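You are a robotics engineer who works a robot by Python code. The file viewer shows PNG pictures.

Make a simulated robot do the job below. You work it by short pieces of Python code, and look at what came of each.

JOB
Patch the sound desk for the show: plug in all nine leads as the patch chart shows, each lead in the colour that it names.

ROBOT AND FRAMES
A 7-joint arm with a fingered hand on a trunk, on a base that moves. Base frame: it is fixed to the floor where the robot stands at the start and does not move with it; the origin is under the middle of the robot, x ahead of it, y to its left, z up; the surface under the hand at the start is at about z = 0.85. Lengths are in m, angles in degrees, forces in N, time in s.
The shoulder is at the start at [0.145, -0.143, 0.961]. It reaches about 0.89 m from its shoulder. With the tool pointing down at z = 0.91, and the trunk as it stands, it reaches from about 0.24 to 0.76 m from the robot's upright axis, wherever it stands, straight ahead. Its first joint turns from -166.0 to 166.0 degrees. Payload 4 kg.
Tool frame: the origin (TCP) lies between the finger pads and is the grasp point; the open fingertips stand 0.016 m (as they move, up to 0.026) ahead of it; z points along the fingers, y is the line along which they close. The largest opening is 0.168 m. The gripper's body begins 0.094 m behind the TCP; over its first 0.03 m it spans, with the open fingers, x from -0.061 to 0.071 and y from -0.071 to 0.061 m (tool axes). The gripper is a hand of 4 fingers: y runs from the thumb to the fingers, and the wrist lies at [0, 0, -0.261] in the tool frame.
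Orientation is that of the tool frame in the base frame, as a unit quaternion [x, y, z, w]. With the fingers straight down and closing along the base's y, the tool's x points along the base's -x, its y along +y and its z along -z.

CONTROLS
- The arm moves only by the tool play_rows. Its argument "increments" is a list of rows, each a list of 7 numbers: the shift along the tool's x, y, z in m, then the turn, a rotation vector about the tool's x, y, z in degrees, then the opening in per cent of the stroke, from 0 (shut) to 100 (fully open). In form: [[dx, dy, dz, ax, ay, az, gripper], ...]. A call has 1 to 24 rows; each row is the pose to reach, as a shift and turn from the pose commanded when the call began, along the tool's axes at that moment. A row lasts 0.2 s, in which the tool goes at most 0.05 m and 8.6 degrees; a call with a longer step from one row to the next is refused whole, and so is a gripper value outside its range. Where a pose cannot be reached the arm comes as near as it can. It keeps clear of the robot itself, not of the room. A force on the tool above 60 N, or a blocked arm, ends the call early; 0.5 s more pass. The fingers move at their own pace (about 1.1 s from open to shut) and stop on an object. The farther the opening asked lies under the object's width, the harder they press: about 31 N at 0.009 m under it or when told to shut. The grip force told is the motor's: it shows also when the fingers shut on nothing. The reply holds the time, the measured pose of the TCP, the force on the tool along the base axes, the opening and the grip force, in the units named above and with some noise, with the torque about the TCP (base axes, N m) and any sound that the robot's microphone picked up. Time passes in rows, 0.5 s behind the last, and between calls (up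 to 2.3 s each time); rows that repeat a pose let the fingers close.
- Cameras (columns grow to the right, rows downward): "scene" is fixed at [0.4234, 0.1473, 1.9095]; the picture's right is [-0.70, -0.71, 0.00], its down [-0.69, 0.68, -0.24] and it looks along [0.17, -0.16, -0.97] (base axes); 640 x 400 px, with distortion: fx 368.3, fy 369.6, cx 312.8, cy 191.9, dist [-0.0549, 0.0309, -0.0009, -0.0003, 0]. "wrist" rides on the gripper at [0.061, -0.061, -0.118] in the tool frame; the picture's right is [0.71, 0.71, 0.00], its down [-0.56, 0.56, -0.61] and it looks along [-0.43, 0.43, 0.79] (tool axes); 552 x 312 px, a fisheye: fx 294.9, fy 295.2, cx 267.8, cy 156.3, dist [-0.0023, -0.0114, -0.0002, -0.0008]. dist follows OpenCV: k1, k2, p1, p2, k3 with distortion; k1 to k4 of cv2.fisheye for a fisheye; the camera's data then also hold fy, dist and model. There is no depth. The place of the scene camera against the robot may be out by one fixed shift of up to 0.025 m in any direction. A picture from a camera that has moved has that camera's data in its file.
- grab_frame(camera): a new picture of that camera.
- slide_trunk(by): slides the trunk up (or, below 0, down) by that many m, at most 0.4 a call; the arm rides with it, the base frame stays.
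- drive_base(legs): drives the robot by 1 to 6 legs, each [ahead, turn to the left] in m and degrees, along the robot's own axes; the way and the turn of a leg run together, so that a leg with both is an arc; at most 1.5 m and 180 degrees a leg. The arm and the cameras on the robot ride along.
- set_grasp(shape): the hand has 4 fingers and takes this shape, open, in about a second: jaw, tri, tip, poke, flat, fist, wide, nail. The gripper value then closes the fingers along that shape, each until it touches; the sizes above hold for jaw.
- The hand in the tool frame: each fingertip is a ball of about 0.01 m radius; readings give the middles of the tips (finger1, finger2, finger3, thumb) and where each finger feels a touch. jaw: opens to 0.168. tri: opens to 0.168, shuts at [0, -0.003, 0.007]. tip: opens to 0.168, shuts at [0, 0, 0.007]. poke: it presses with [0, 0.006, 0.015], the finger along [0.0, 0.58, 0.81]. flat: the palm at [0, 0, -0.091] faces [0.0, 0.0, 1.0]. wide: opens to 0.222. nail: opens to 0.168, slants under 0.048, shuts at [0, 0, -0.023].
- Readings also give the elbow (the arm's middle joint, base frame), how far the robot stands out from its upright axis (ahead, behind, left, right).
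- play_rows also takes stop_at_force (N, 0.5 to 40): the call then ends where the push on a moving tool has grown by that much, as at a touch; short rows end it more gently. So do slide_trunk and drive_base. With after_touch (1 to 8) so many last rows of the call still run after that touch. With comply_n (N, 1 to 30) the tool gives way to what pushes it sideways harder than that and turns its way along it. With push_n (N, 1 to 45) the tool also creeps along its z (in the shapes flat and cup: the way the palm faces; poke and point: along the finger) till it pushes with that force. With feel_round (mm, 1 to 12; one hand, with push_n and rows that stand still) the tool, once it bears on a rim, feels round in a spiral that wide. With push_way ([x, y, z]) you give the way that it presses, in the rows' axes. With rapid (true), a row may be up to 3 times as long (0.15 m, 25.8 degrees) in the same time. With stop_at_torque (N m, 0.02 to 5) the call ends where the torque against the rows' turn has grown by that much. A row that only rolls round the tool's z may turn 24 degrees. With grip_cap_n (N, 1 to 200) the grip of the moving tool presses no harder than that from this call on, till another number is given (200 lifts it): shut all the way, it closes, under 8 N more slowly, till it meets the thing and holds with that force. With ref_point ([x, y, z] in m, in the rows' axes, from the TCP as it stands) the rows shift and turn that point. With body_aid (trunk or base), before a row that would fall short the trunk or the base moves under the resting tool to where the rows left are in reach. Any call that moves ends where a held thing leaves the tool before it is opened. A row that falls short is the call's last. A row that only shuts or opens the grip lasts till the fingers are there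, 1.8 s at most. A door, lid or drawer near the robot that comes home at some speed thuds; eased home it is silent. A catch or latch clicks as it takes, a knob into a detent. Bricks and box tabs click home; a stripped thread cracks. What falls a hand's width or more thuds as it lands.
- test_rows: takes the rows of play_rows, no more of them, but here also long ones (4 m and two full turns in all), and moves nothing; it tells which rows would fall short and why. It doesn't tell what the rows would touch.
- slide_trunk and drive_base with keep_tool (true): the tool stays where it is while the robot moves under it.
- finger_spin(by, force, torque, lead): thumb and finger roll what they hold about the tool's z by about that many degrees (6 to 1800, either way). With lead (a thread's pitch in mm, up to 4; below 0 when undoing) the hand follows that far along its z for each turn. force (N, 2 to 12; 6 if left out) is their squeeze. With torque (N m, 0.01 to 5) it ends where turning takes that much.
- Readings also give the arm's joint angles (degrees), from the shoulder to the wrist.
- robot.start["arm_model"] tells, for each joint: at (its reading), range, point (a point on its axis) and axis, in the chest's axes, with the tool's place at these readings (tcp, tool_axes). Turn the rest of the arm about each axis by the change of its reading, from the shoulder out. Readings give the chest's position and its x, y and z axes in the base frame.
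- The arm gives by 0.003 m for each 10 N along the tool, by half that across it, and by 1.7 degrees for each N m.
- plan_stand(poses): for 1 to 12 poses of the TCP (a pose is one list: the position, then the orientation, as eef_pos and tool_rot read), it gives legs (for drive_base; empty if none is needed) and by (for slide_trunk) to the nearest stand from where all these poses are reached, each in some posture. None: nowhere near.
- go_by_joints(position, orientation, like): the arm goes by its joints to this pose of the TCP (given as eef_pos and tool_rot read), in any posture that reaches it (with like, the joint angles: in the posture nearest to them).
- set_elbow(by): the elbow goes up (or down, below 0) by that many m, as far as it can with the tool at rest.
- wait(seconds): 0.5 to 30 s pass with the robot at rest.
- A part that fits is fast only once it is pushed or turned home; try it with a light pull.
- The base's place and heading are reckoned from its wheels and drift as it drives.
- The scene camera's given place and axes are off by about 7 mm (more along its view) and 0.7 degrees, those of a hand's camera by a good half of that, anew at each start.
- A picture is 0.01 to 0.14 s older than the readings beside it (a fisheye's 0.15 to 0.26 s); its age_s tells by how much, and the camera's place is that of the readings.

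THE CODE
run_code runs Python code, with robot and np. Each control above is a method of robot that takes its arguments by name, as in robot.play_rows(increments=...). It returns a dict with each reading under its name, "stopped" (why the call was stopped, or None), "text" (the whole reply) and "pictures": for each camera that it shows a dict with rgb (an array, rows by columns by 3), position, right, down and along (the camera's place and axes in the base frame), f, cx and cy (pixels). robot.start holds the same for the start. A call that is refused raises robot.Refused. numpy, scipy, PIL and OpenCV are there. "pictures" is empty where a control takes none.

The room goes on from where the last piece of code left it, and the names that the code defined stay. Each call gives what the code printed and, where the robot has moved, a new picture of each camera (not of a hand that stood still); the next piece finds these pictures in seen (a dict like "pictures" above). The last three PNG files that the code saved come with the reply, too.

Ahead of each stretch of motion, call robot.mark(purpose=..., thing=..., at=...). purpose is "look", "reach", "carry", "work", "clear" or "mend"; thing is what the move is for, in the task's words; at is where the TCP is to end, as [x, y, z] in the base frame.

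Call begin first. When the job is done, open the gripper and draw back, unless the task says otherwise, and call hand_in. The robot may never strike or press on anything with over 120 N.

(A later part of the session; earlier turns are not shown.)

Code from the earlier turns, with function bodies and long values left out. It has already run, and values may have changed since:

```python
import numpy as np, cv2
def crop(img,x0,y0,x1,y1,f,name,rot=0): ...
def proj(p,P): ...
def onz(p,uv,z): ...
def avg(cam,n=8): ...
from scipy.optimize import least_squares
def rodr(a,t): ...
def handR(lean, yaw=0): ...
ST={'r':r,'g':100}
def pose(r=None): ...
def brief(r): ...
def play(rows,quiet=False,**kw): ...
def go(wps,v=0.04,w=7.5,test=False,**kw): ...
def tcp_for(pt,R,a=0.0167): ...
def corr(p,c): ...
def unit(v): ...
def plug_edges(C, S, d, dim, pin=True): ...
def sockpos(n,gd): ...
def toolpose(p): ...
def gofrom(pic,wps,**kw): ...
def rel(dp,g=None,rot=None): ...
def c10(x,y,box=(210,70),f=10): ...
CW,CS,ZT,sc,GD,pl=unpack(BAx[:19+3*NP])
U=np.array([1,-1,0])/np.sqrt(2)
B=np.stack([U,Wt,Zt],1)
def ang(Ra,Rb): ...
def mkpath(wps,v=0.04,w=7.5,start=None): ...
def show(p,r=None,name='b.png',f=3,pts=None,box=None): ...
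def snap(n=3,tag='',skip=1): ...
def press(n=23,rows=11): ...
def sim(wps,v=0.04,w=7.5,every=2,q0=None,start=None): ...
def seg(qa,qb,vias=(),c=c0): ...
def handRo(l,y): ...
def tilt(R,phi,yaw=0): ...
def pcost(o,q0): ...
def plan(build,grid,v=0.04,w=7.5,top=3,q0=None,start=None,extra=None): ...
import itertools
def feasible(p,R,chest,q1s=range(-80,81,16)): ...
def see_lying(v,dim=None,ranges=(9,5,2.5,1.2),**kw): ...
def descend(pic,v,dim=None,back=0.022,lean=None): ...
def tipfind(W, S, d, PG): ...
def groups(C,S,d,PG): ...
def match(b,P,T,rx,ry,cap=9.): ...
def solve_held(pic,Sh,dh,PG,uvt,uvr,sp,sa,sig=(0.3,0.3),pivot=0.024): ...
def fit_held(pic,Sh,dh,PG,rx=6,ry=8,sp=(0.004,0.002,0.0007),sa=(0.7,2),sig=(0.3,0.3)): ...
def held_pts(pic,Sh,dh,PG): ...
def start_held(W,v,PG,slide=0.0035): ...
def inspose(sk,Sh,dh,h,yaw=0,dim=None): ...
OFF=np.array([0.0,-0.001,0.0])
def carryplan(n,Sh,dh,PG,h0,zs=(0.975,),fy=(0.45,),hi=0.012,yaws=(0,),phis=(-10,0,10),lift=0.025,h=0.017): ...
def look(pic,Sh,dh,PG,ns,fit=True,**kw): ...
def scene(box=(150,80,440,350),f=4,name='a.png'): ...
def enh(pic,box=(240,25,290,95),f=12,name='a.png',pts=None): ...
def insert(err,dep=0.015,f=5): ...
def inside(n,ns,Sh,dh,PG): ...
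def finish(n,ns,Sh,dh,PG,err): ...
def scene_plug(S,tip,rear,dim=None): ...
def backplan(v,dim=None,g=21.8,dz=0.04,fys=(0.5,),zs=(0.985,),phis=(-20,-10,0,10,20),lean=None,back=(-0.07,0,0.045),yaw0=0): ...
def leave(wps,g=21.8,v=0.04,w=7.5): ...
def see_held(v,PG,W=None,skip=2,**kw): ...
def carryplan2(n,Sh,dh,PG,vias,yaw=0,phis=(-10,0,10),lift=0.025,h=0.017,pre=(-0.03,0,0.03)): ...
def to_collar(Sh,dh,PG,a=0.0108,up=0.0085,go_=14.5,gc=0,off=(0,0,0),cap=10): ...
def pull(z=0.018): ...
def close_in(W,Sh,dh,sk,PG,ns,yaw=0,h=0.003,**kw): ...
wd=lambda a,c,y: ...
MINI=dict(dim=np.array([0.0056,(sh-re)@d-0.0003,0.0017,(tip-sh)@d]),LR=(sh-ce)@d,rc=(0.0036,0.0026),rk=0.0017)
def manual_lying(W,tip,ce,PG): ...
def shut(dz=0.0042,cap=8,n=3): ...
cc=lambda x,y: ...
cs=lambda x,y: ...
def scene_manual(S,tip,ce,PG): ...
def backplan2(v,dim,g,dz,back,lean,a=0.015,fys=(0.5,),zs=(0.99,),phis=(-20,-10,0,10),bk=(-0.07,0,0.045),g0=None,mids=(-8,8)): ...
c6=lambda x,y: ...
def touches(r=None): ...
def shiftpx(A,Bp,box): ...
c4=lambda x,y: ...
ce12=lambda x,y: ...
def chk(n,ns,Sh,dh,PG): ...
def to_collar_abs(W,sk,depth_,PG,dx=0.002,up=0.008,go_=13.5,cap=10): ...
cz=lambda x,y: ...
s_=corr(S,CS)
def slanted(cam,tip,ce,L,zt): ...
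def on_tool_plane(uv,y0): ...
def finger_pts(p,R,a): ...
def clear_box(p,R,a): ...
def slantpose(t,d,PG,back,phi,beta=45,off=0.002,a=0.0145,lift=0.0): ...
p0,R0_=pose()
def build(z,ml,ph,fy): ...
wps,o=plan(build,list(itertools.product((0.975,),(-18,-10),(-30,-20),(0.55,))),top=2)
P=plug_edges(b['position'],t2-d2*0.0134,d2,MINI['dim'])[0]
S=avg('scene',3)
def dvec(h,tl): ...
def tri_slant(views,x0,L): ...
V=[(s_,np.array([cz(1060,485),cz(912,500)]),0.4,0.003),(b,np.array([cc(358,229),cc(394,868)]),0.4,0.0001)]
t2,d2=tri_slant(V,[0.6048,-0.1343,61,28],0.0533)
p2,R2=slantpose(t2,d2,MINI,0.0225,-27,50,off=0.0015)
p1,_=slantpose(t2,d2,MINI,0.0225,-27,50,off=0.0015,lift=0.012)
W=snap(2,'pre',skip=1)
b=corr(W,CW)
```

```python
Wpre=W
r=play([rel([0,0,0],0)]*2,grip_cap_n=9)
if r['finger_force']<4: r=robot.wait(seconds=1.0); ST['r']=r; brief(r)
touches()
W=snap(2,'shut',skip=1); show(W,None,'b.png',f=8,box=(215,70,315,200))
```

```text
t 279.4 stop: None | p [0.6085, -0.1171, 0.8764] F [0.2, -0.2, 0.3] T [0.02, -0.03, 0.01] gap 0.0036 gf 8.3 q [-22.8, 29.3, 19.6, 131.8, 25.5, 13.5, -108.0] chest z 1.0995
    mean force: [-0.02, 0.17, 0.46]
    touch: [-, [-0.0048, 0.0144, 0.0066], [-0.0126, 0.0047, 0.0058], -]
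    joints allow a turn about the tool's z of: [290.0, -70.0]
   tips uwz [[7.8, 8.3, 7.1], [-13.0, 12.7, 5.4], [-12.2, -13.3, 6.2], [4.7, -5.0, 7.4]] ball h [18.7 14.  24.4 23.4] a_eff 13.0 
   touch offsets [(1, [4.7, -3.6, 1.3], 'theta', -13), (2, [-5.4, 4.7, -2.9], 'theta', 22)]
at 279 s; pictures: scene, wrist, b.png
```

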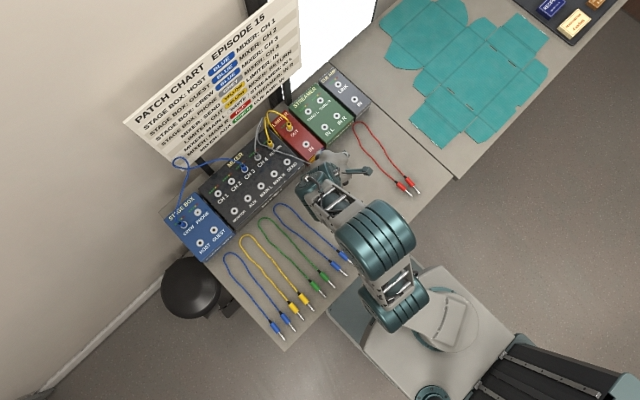

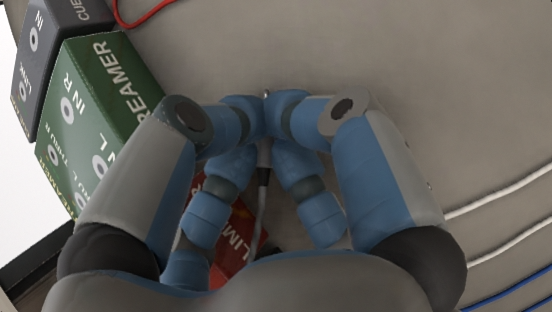

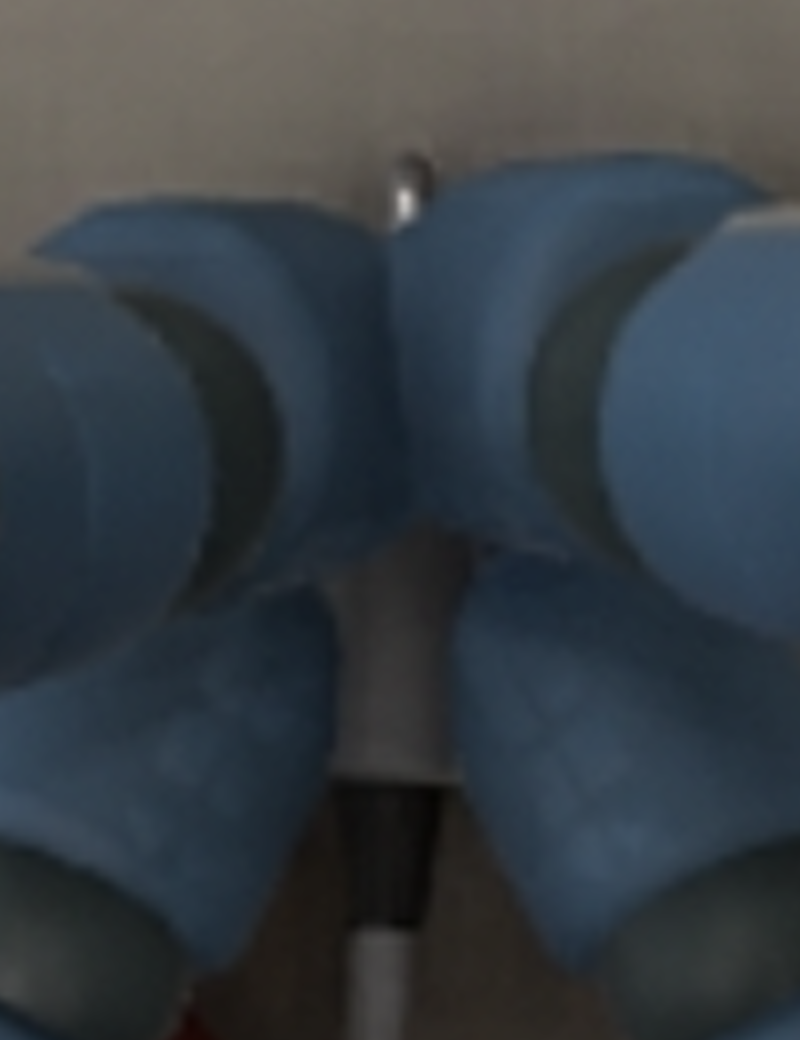

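```python
b=corr(W,CW); p_,R_=toolpose(W)
tipw=onz(b,cc(412,150),ZT+0.001); tt=R_.T@(tipw-p_); mid=B@np.array([-12.9,0.4,6.3])/1000
d0=unit(tt-mid); print('beta from desk tip + touches',np.degrees(np.arctan2(d0@U,d0[2])),'dist',np.linalg.norm(tt-mid),B.T@tt*1000)
Sh,dh=solve_held(W,tt-d0*0.0134,d0,MINI,cc(412,150),cc(385,929),(0.003,0.002,0.0008),(2.5,3))
print(B.T@Sh*1000,B.T@dh)
show(W,None,'a.png',f=8,box=(215,70,315,200),pts=held_pts(W,Sh,dh,MINI))
p0,R0_=pose(); sk=sockpos('PHONE',GD)+OFF; pi,Ri=inspose(sk,Sh,dh,0.015,0,MINI['dim'])
def build(l1,ph1,y1,l2,ph2,z2):
    return [(p0+[-0.012,0,0.025],R0_,0,0.012),(np.array([0.58,-0.04,0.98]),tilt(handR(l1,y1),ph1,y1),0),(np.array([0.64,0.13,z2]),tilt(handR(l2,15),ph2,15),0),(pi+[-0.035,-0.02,0.05],handR(-38,0),0),(pi,Ri,0,0.02)]
wps,o=plan(build,list(itertools.product((0,-12),(-20,-8),(45,),(-25,),(-10,0),(1.03,))),v=0.035,w=6.5,top=3)
print(o.round(0)[::2]); print(pi)
```

```text
beta from desk tip + touches 45.479879004830394 dist 0.03712981521307875 [13.5637  1.4222 32.3241]
   held: moved [-0.8 -0.4 -0.5] pitch,yaw [2.6 0.7] res [-0.   0.4  0.  -0.4] tip uwz [14.5  1.4 30.2] beta 48.1
[ 4.5403  0.9022 21.2315] [0.7438 0.039  0.6673]
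   cost 237 (0, -20, 45, -25, -10, 1.03) rows 20 end [-52.  26.  27. 113.  21.  -4. -27.   0.] max|q5| 25.0 min q4 112.0 max q6 40.0 err 0.0
   cost 250 (0, -8, 45, -25, -10, 1.03) rows 20 end [-53.  27.  27. 113.  21.  -4. -27.   0.] max|q5| 26.0 min q4 112.0 max q6 49.0 err 0.0
   cost 253 (0, -20, 45, -25, 0, 1.03) rows 21 end [-53.  27.  27. 113.  21.  -4. -27.   0.] max|q5| 25.0 min q4 112.0 max q6 42.0 err 0.0
[[ -23.   30.   19.  132.   25.   14. -108.    0.]
 [ -23.   30.   12.  134.   25.   17. -111.    0.]
 [ -24.   33.   -3.  137.   19.   29. -111.    0.]
 [ -28.   34.  -12.  136.   14.   38. -102.    0.]
 [ -35.   34.  -13.  132.   11.   40.  -84.    0.]
 [ -40.   33.  -10.  127.    9.   38.  -67.    0.]
 [ -45.   31.   -3.  122.   10.   31.  -51.    0.]
 [ -48.   28.    9.  115.   13.   22.  -38.    0.]
 [ -50.   27.   17.  113.   16.   12.  -30.    0.]
 [ -52.   26.   25.  112.   20.   -1.  -28.    0.]]
[0.7612 0.2598 0.9496]
at 279 s; pictures: a.png
```

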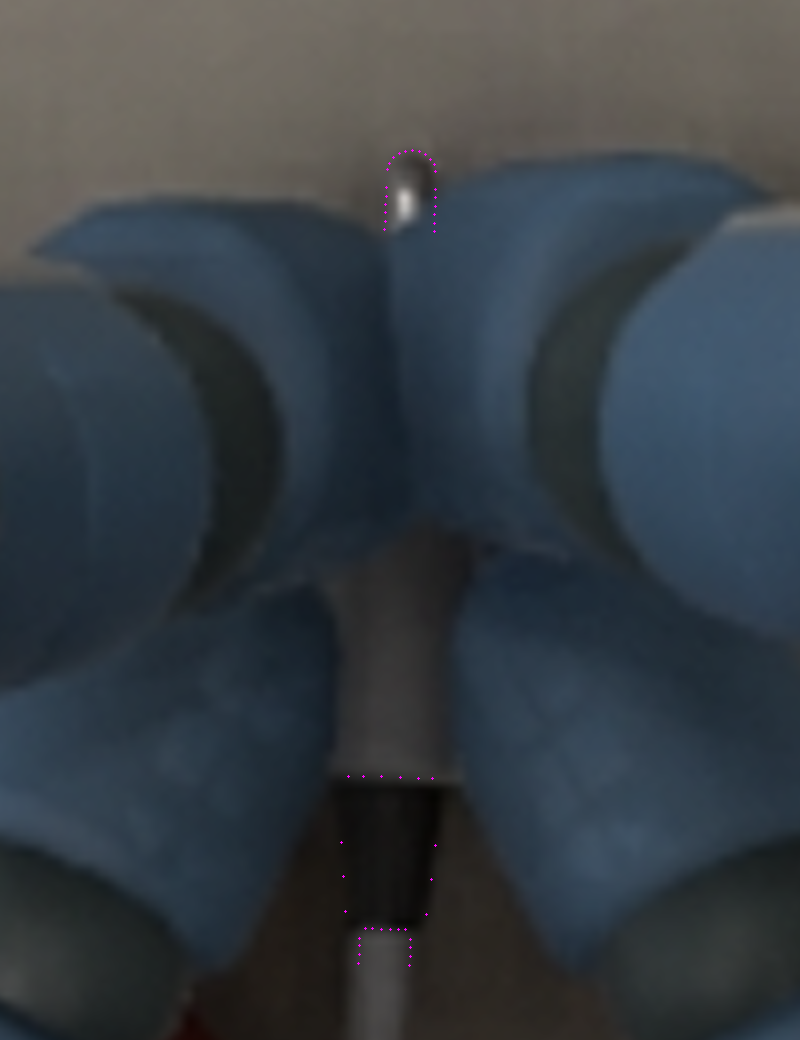

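```python
Sh,dh=solve_held(W,tt-d0*0.0134,d0,MINI,cc(412,153),cc(385,929),(0.003,0.002,0.0006),(1.5,3))
pi,Ri=inspose(sk,Sh,dh,0.015,0,MINI['dim'])
def build(l1,ph1,y1,l2,ph2):
    return [(p0+[-0.012,0,0.025],R0_,0,0.012),(np.array([0.61,-0.05,1.04]),tilt(handR(l1,y1),ph1,y1),0),(np.array([0.66,0.10,1.16]),tilt(handR(l2,20),ph2,20),0),(pi+[-0.05,-0.025,0.11],handR(-38,3),0),(pi,Ri,0,0.025)]
wps,o=plan(build,list(itertools.product((0,-12),(-25,-12),(45,),(-28,),(-15,-5))),v=0.035,w=6.5,top=2)
robot.mark(purpose='carry',thing='grey lead, second plug to stage box PHONE',at=[float(x) for x in pi])
W0=W
r=go(wps,v=0.035,w=6.5); touches()
W=snap(2,'over',skip=1); ns=['PHONE','GUEST','HOST','CH1','MON']
Sh,dh,sk,err=look(W,Sh,dh,MINI,ns,fit=False)
enh(W,box=(235,45,295,115),pts=held_pts(W,Sh,dh,MINI),name='c.png')
S=scene()
```

```text
held: moved [-0.8 -0.4 -0.4] pitch,yaw [1.4 0.7] res [-0.   0.5  0.  -0.5] tip uwz [13.9  1.4 30.8] beta 46.9
   cost 274 (0, -25, 45, -28, -15) rows 24 end [-48.  20.  26. 113.  21.  -2. -26.   0.] max|q5| 25.0 min q4 107.0 max q6 57.0 err 0.0
   cost 282 (0, -12, 45, -28, -15) rows 24 end [-49.  21.  26. 113.  21.  -2. -26.   0.] max|q5| 25.0 min q4 107.0 max q6 62.0 err 0.0
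t 284.7 stop: None | p [0.7604, 0.2608, 0.9512] F [0.2, 0.0, -0.4] T [-0.02, -0.07, 0.02] gap 0.0036 gf 9.5 q [-49.0, 21.6, 26.1, 113.0, 20.9, -1.7, -26.1] chest z 1.1
    touch: [-, [-0.005, 0.0146, 0.0073], [-0.0133, 0.0044, 0.0063], -]
    joints allow a turn about the tool's z of: [200.0, -150.0]
   tips uwz [[7.8, 8.3, 7.1], [-13.0, 12.7, 5.4], [-12.2, -13.3, 6.2], [4.7, -5.0, 7.4]] ball h [ 90.8 106.9 106.7  93.3] a_eff 13.0 
   touch offsets [(1, [2.0, -6.0, -0.5], 'theta', 4), (2, [0.3, 7.0, -0.1], 'theta', 1)]
   grid [ 0.8 -2.3  0.3] sd [0.07 0.04 0.05] [ 0.1  -0.08 -0.02] (88, 0.1) | tip-socket mm [-3.2  1.2 15.2] axis [-0.006  0.005 -1.   ]
at 285 s; pictures: scene, wrist, b.png, c.png, a.png
```

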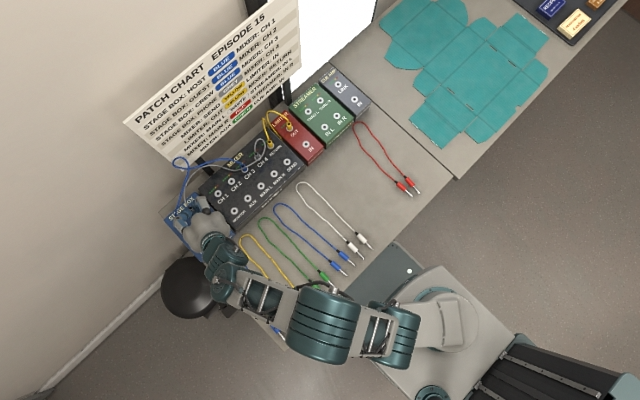

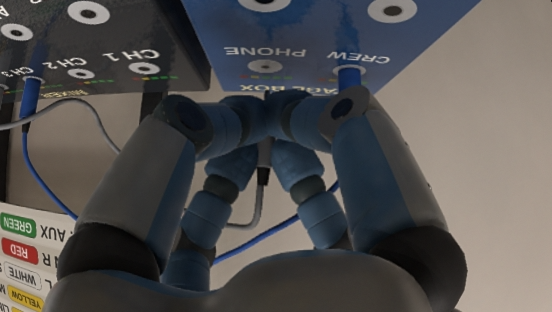

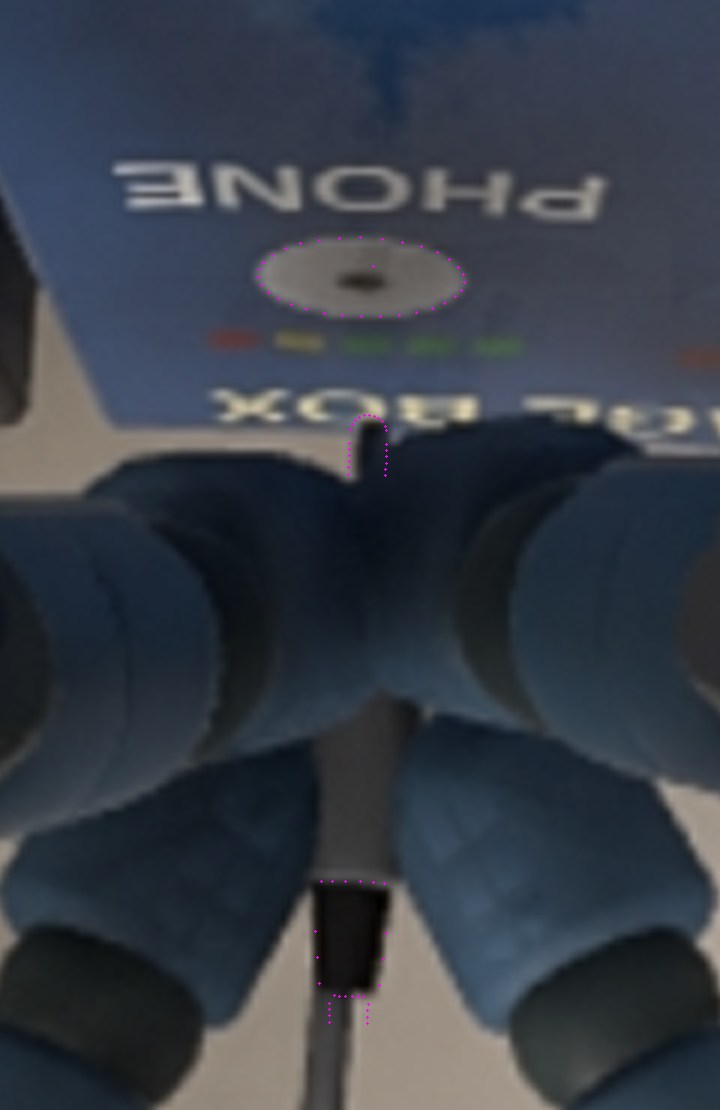

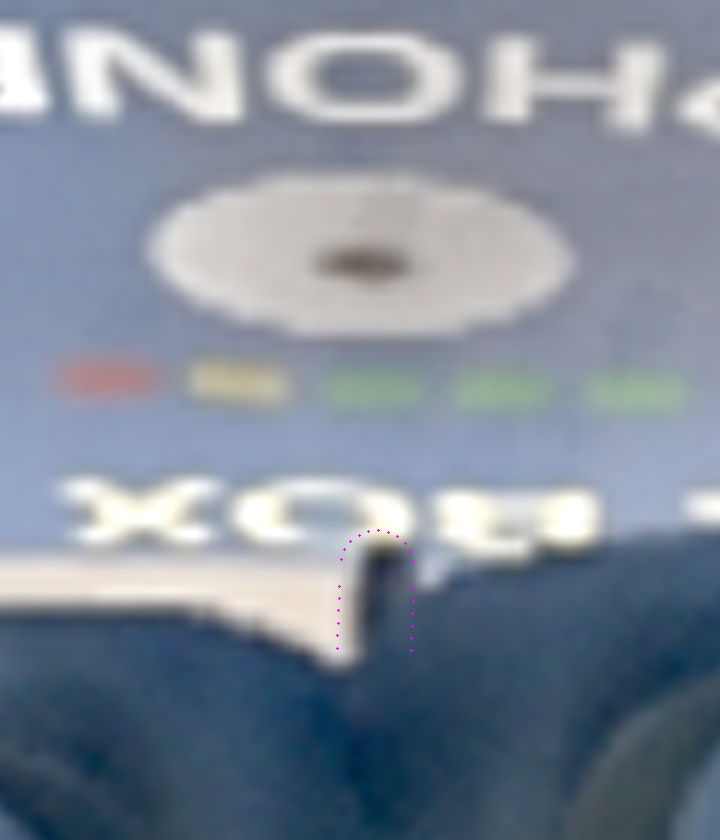

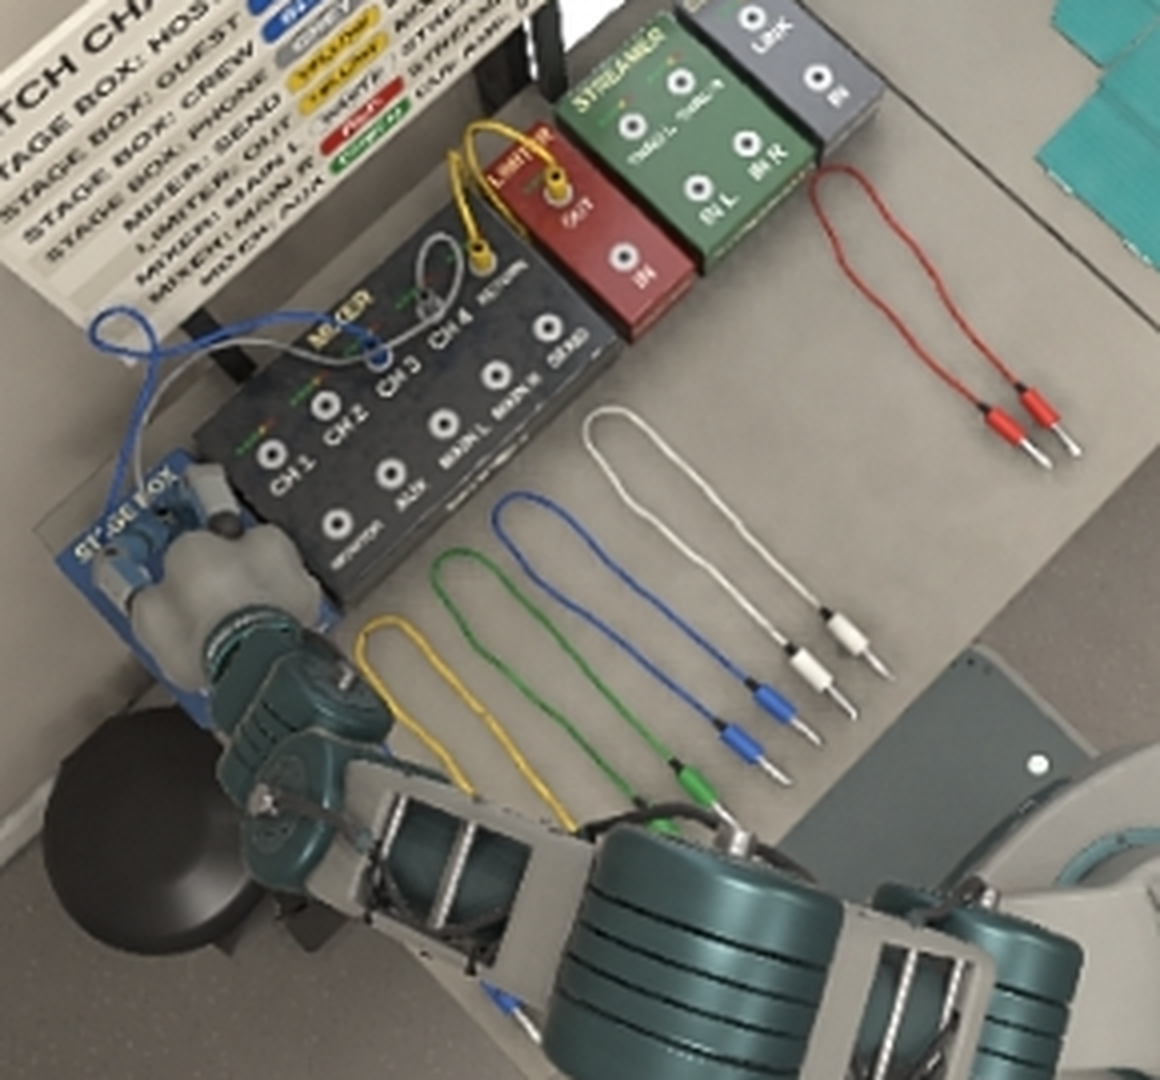

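```python
Sh,dh=solve_held(W,Sh,dh,MINI,ce12(383,534),c10(347,993,(205,20),6),(0.0007,0.0007,0.0003),(1.5,2))
robot.mark(purpose='work',thing='grey lead, second plug into stage box PHONE',at=[float(x) for x in pi-[0,0,0.028]])
p2,R2=inspose(sk,Sh,dh,0.002,0,MINI['dim']); r=gofrom(W,[(p2,R2,0)],v=0.006,stop_at_force=3)
W=snap(2,'near',skip=1)
Sh,dh,sk,err=look(W,Sh,dh,MINI,ns,fit=False)
enh(W,box=(240,60,290,110),f=18,pts=held_pts(W,Sh,dh,MINI),name='c.png')
```

```text
held: moved [ 0.2 -0.   0.1] pitch,yaw [-0.9  0.4] res [-0.  -0.3  0.   0.4] tip uwz [13.6  1.6 31.4] beta 46.0
t 286.0 stop: None | p [0.764, 0.2588, 0.938] F [0.1, 0.6, -0.2] T [0.0, -0.01, 0.01] gap 0.0039 gf 9.4 q [-48.6, 21.3, 28.5, 112.2, 20.9, -2.7, -25.9] chest z 1.1
    touch: [-, [-0.0047, 0.0145, 0.0065], [-0.0128, 0.0046, 0.0059], -]
    joints allow a turn about the tool's z of: [210.0, -150.0]
   grid [ 0.8 -1.1 -0.7] sd [0.06 0.04 0.04] [-0.   -0.06  0.03] (102, 0.13) | tip-socket mm [ 0.4 -0.5  1.9] axis [ 0.004  0.003 -1.   ]
at 286 s; pictures: scene, wrist, b.png, c.png
```

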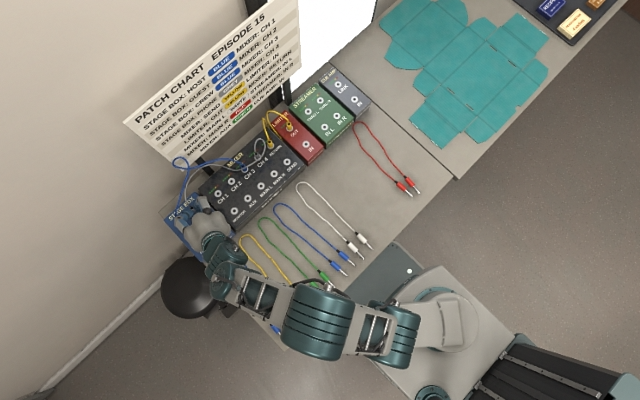

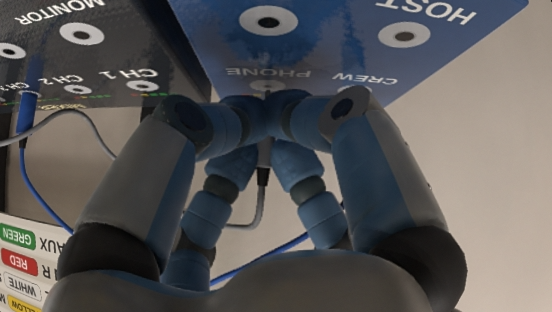

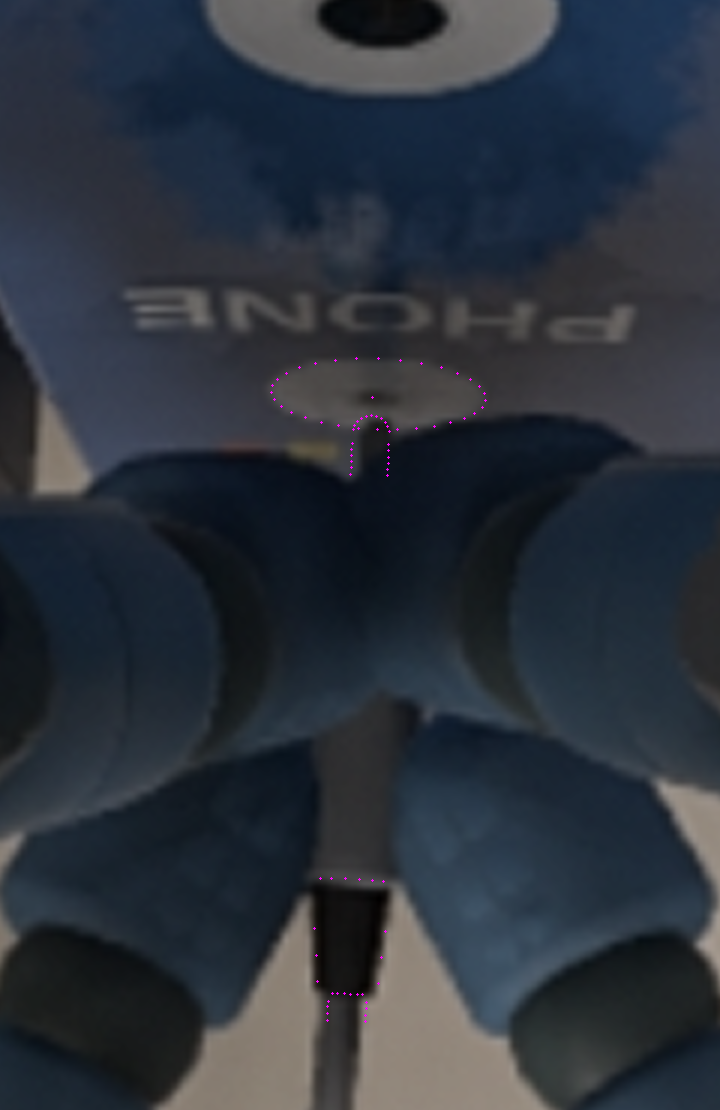

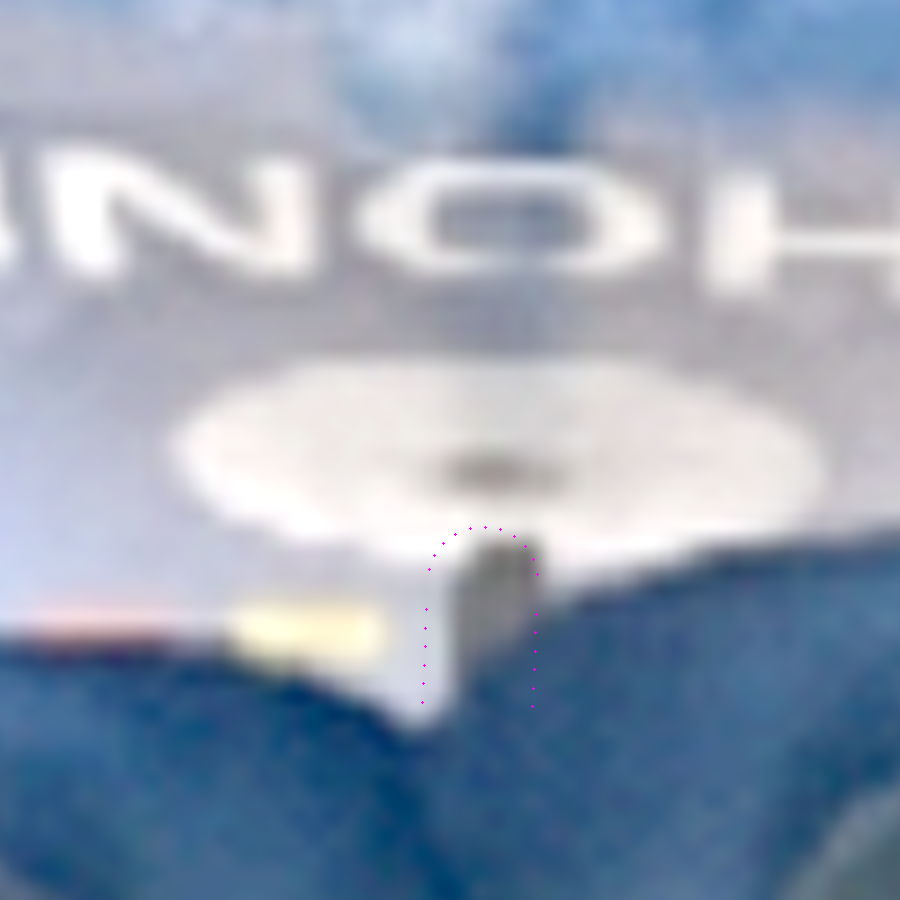

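```python
r=play([rel([-0.0003,0.0001,-z]) for z in (0.001,0.003,0.005,0.007,0.009,0.011)],stop_at_force=4); touches()
nsv=['GUEST','HOST','CH1','MON']
W,sk=chk('PHONE',nsv,Sh,dh,MINI)
enh(W,box=(240,60,290,110),f=18,pts=held_pts(W,Sh,dh,MINI),name='c.png')
```

```text
t 287.4 stop: stopped in row 4: the force on the tool changed by as much as was asked; the commanded pose now lies on the row's line, as far along as the tool got | p [0.7634, 0.2591, 0.9351] F [-0.5, 0.3, 1.8] T [0.0, -0.03, 0.0] gap 0.0038 gf 8.7 q [-48.8, 21.2, 29.0, 111.9, 21.4, -2.8, -25.4] chest z 1.1
    touch: [-, [-0.005, 0.0145, 0.0066], [-0.0129, 0.0051, 0.0057], -]
    joints allow a turn about the tool's z of: [200.0, -150.0]
    stopped in row 4: the force on the tool changed by as much as was asked; the commanded pose now lies on the row's line, as far along as the tool got
   tips uwz [[7.8, 8.3, 7.1], [-12.3, 13.3, 5.1], [-12.2, -13.3, 6.2], [4.7, -5.0, 7.4]] ball h [74.6 90.3 90.6 77.2] a_eff 13.3 
   touch offsets [(1, [2.1, -6.6, 0.3], 'theta', -3), (2, [0.1, 7.8, 0.4], 'theta', -3)]
   tip-socket (if unslid) [ 0.7 -0.1 -0. ] (91, 0.14)
at 287 s; pictures: scene, wrist, a.png, b.png, c.png
```

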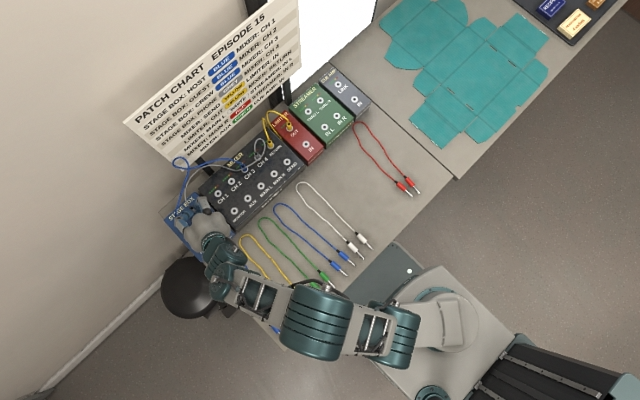

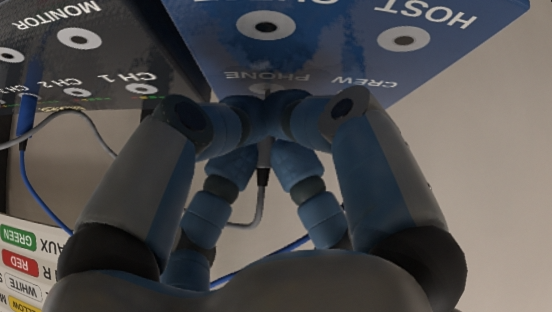

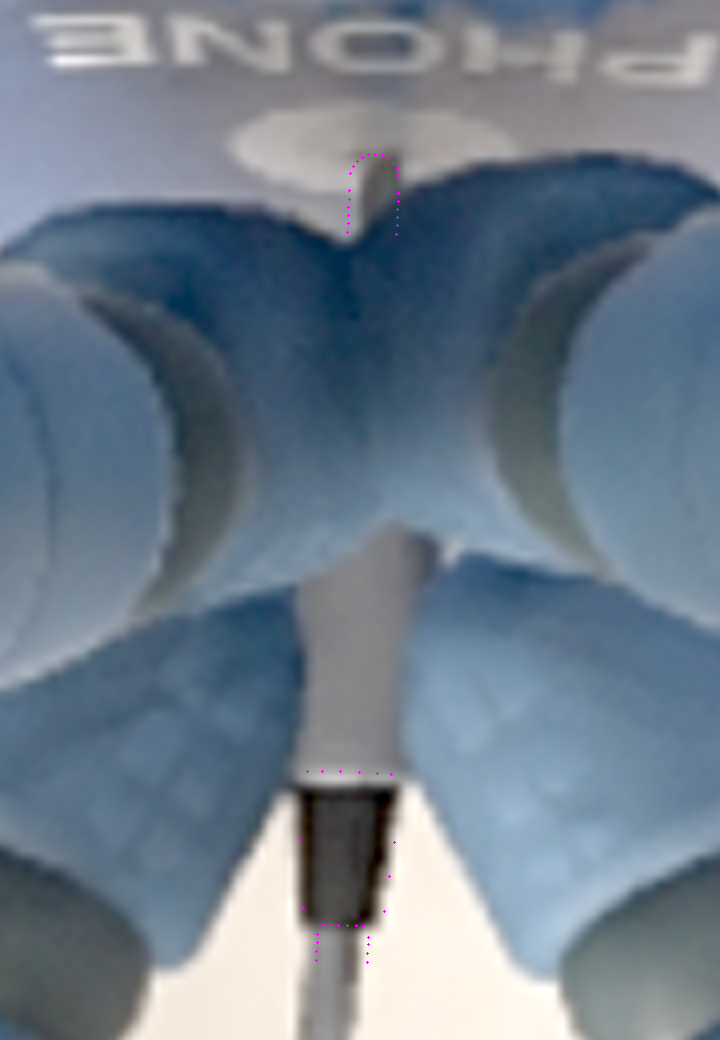

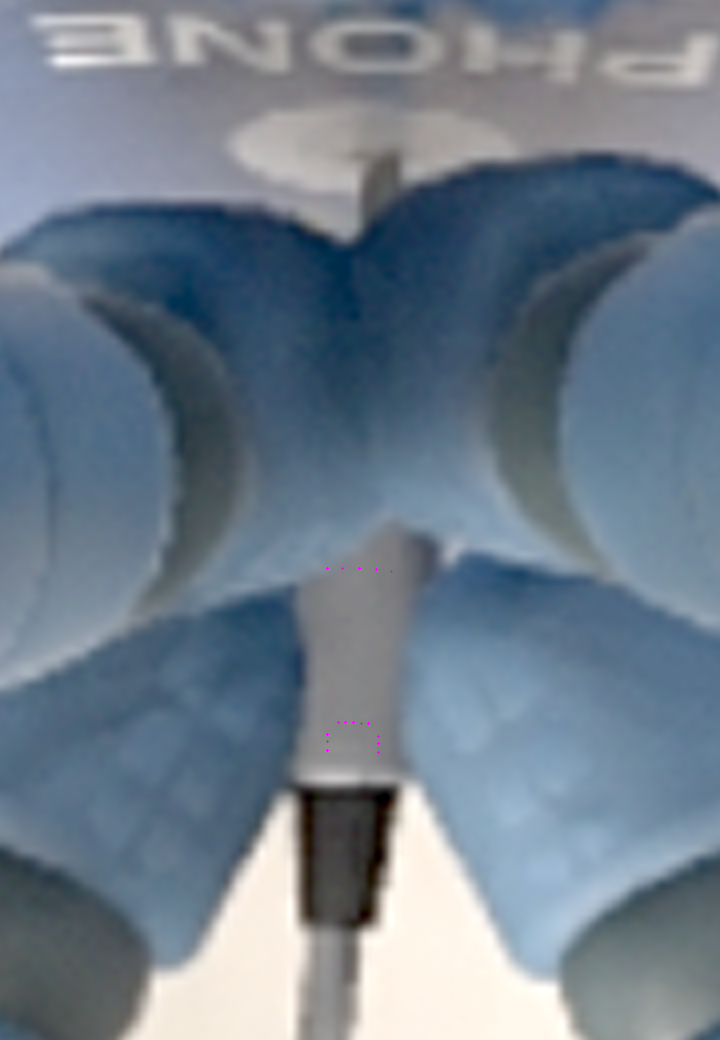

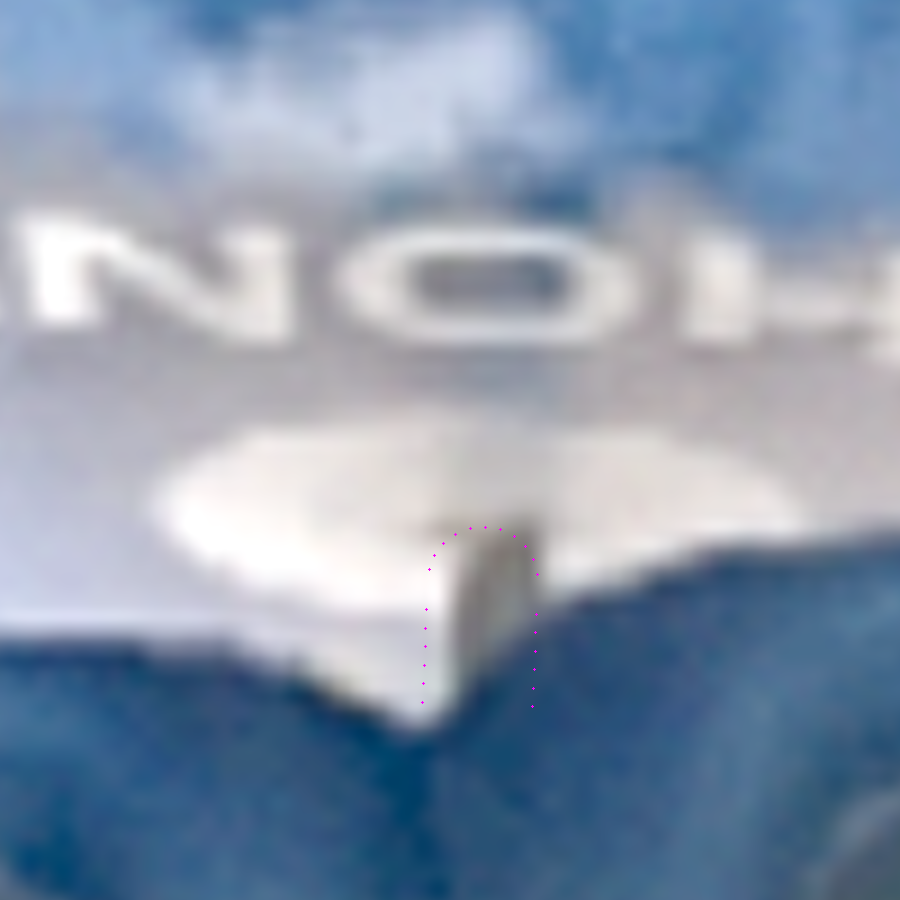

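```python
sh=np.array([-0.0009,-0.0008,0])
r=play([rel([0,0,0.0012]),rel(sh+[0,0,0.0012])]+[rel(sh+[0,0,-z]) for z in (0.0005,0.0025,0.0045,0.0065,0.0085)],stop_at_force=4); touches()
W,sk=chk('PHONE',nsv,Sh,dh,MINI)
enh(W,box=(240,60,290,110),f=18,pts=held_pts(W,Sh,dh,MINI),name='c.png')
```

```text
t 289.4 stop: stopped in row 7: the force on the tool changed by as much as was asked; the commanded pose now lies on the row's line, as far along as the tool got | p [0.762, 0.2603, 0.9292] F [-2.0, 1.0, -2.6] T [-0.01, 0.05, -0.01] gap 0.0038 gf 8.7 q [-48.9, 21.2, 29.7, 112.4, 21.7, -3.9, -25.0] chest z 1.0999
    touch: [-, [-0.0052, 0.0143, 0.0056], [-0.013, 0.0055, 0.0065], -]
    joints allow a turn about the tool's z of: [200.0, -150.0]
    stopped in row 7: the force on the tool changed by as much as was asked; the commanded pose now lies on the row's line, as far along as the tool got
   tips uwz [[7.8, 8.3, 7.1], [-12.3, 13.3, 5.1], [-12.2, -13.3, 6.2], [4.7, -5.0, 7.4]] ball h [68.7 84.4 84.7 71.3] a_eff 13.3 
   touch offsets [(1, [1.3, -6.8, 1.0], 'theta', -9), (2, [0.9, 8.0, 0.1], 'theta', -1)]
   tip-socket (if unslid) [-0.7 -0.7 -6.2] (86, 0.07)
at 289 s; pictures: scene, wrist, a.png, b.png, c.png
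```

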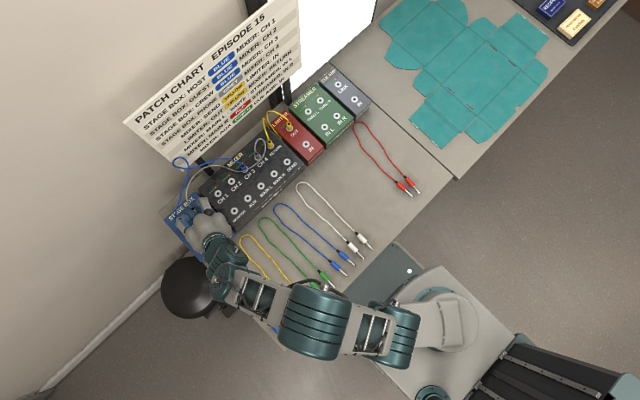

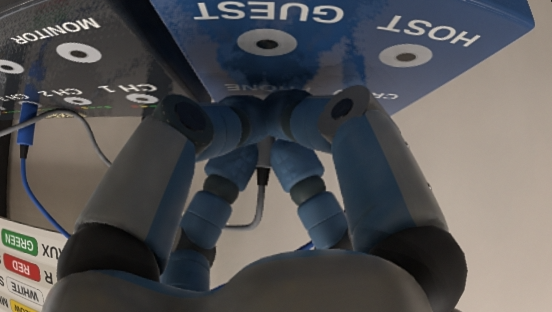

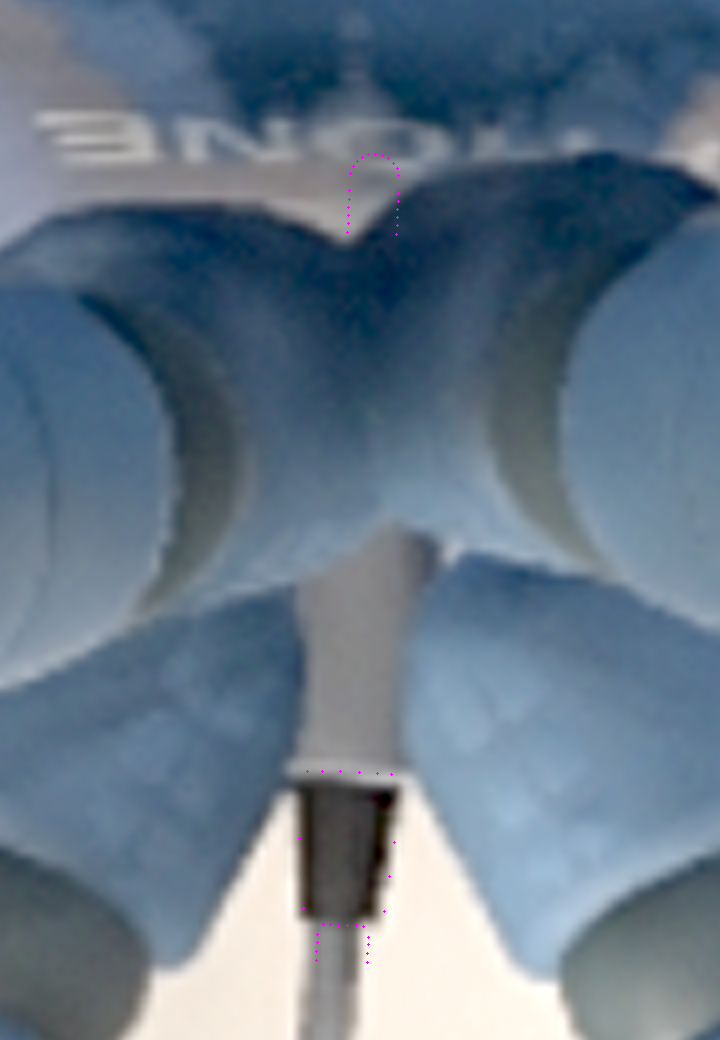

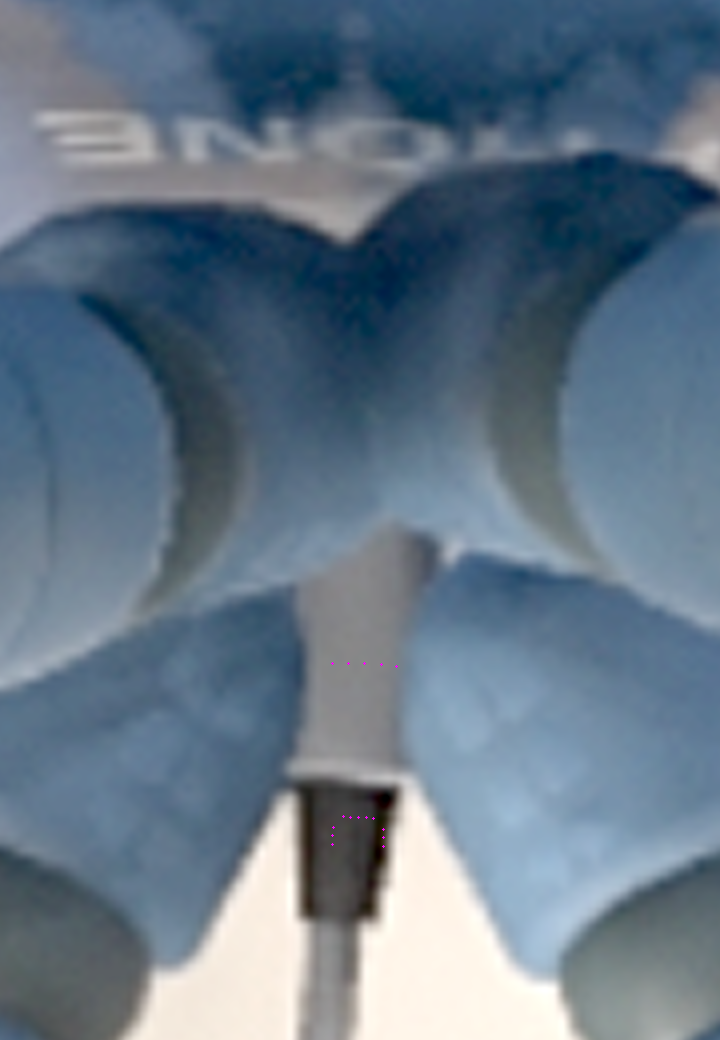

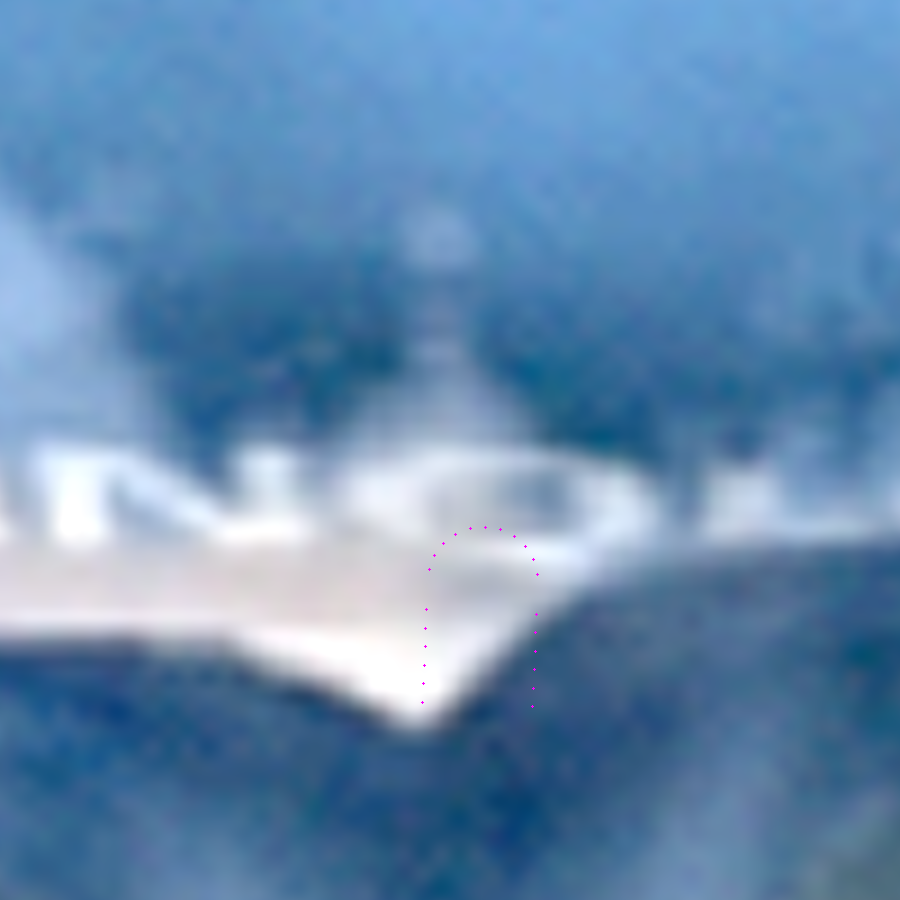

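```python
r=to_collar_abs(W,sk+[0,-0.0005,0],0.0062,MINI,dx=0.0005,up=0.0075); touches()
r=press(18,9); touches()
W,sk=chk('PHONE',nsv,Sh,dh,MINI)
```

```text
to collar [ 3.   0.3 15.6]
t 292.3 stop: None | p [0.7654, 0.259, 0.9467] F [-0.6, 0.0, 0.3] T [0.04, 0.03, -0.01] gap 0.0048 gf 7.1 q [-48.4, 20.8, 27.6, 111.5, 21.5, -1.1, -26.2] chest z 1.1
    touch: [[0.0053, 0.0, 0.0095], [-0.0038, 0.0097, 0.0083], [-0.0104, 0.004, 0.0059], [0.0016, -0.0041, 0.009]]
    joints allow a turn about the tool's z of: [210.0, -150.0]
   tips uwz [[7.4, 7.0, 6.0], [-10.0, 10.5, 7.2], [-10.7, -10.3, 6.4], [6.5, -6.1, 5.1]] ball h [ 87.3  98.9 100.9  89.2] a_eff 10.4 
   touch offsets [(0, [5.1, -3.3, 0.4], 'theta', -4), (1, [0.4, -6.3, -0.8], 'theta', 7), (2, [-0.7, 5.8, -0.3], 'theta', 3), (3, [4.5, 4.3, -1.1], 'theta', 10)]
t 294.3 stop: None | p [0.7627, 0.2612, 0.937] F [-2.2, 1.2, 13.8] T [0.03, -0.17, -0.04] gap 0.0047 gf 4.9 q [-48.7, 20.8, 29.2, 112.3, 21.9, -4.1, -24.9] chest z 1.1008
    mean force: [-2.66, 1.19, 11.87]
    touch: [-, [0.0, 0.0088, 0.011], [-0.0103, 0.0046, 0.0086], -]
    joints allow a turn about the tool's z of: [200.0, -150.0]
    heard: snap
   tips uwz [[5.8, 5.8, 5.8], [-10.0, 10.5, 7.2], [-10.7, -10.3, 6.4], [5.2, -5.8, 5.3]]
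   tips uwz [[5.8, 5.8, 5.8], [-10.0, 10.5, 7.2], [-10.7, -10.3, 6.4], [5.2, -5.8, 5.3]] ball h [79.  89.4 91.4 80.2] a_eff 10.4 
   touch offsets [(1, [0.2, -4.5, -5.2], 'theta', 49), (2, [1.5, 6.2, -1.9], 'theta', 17)]
   tip-socket (if unslid) [1.3 1.  1.6] (92, 0.11)
at 294 s; pictures: scene, wrist, a.png, b.png
```

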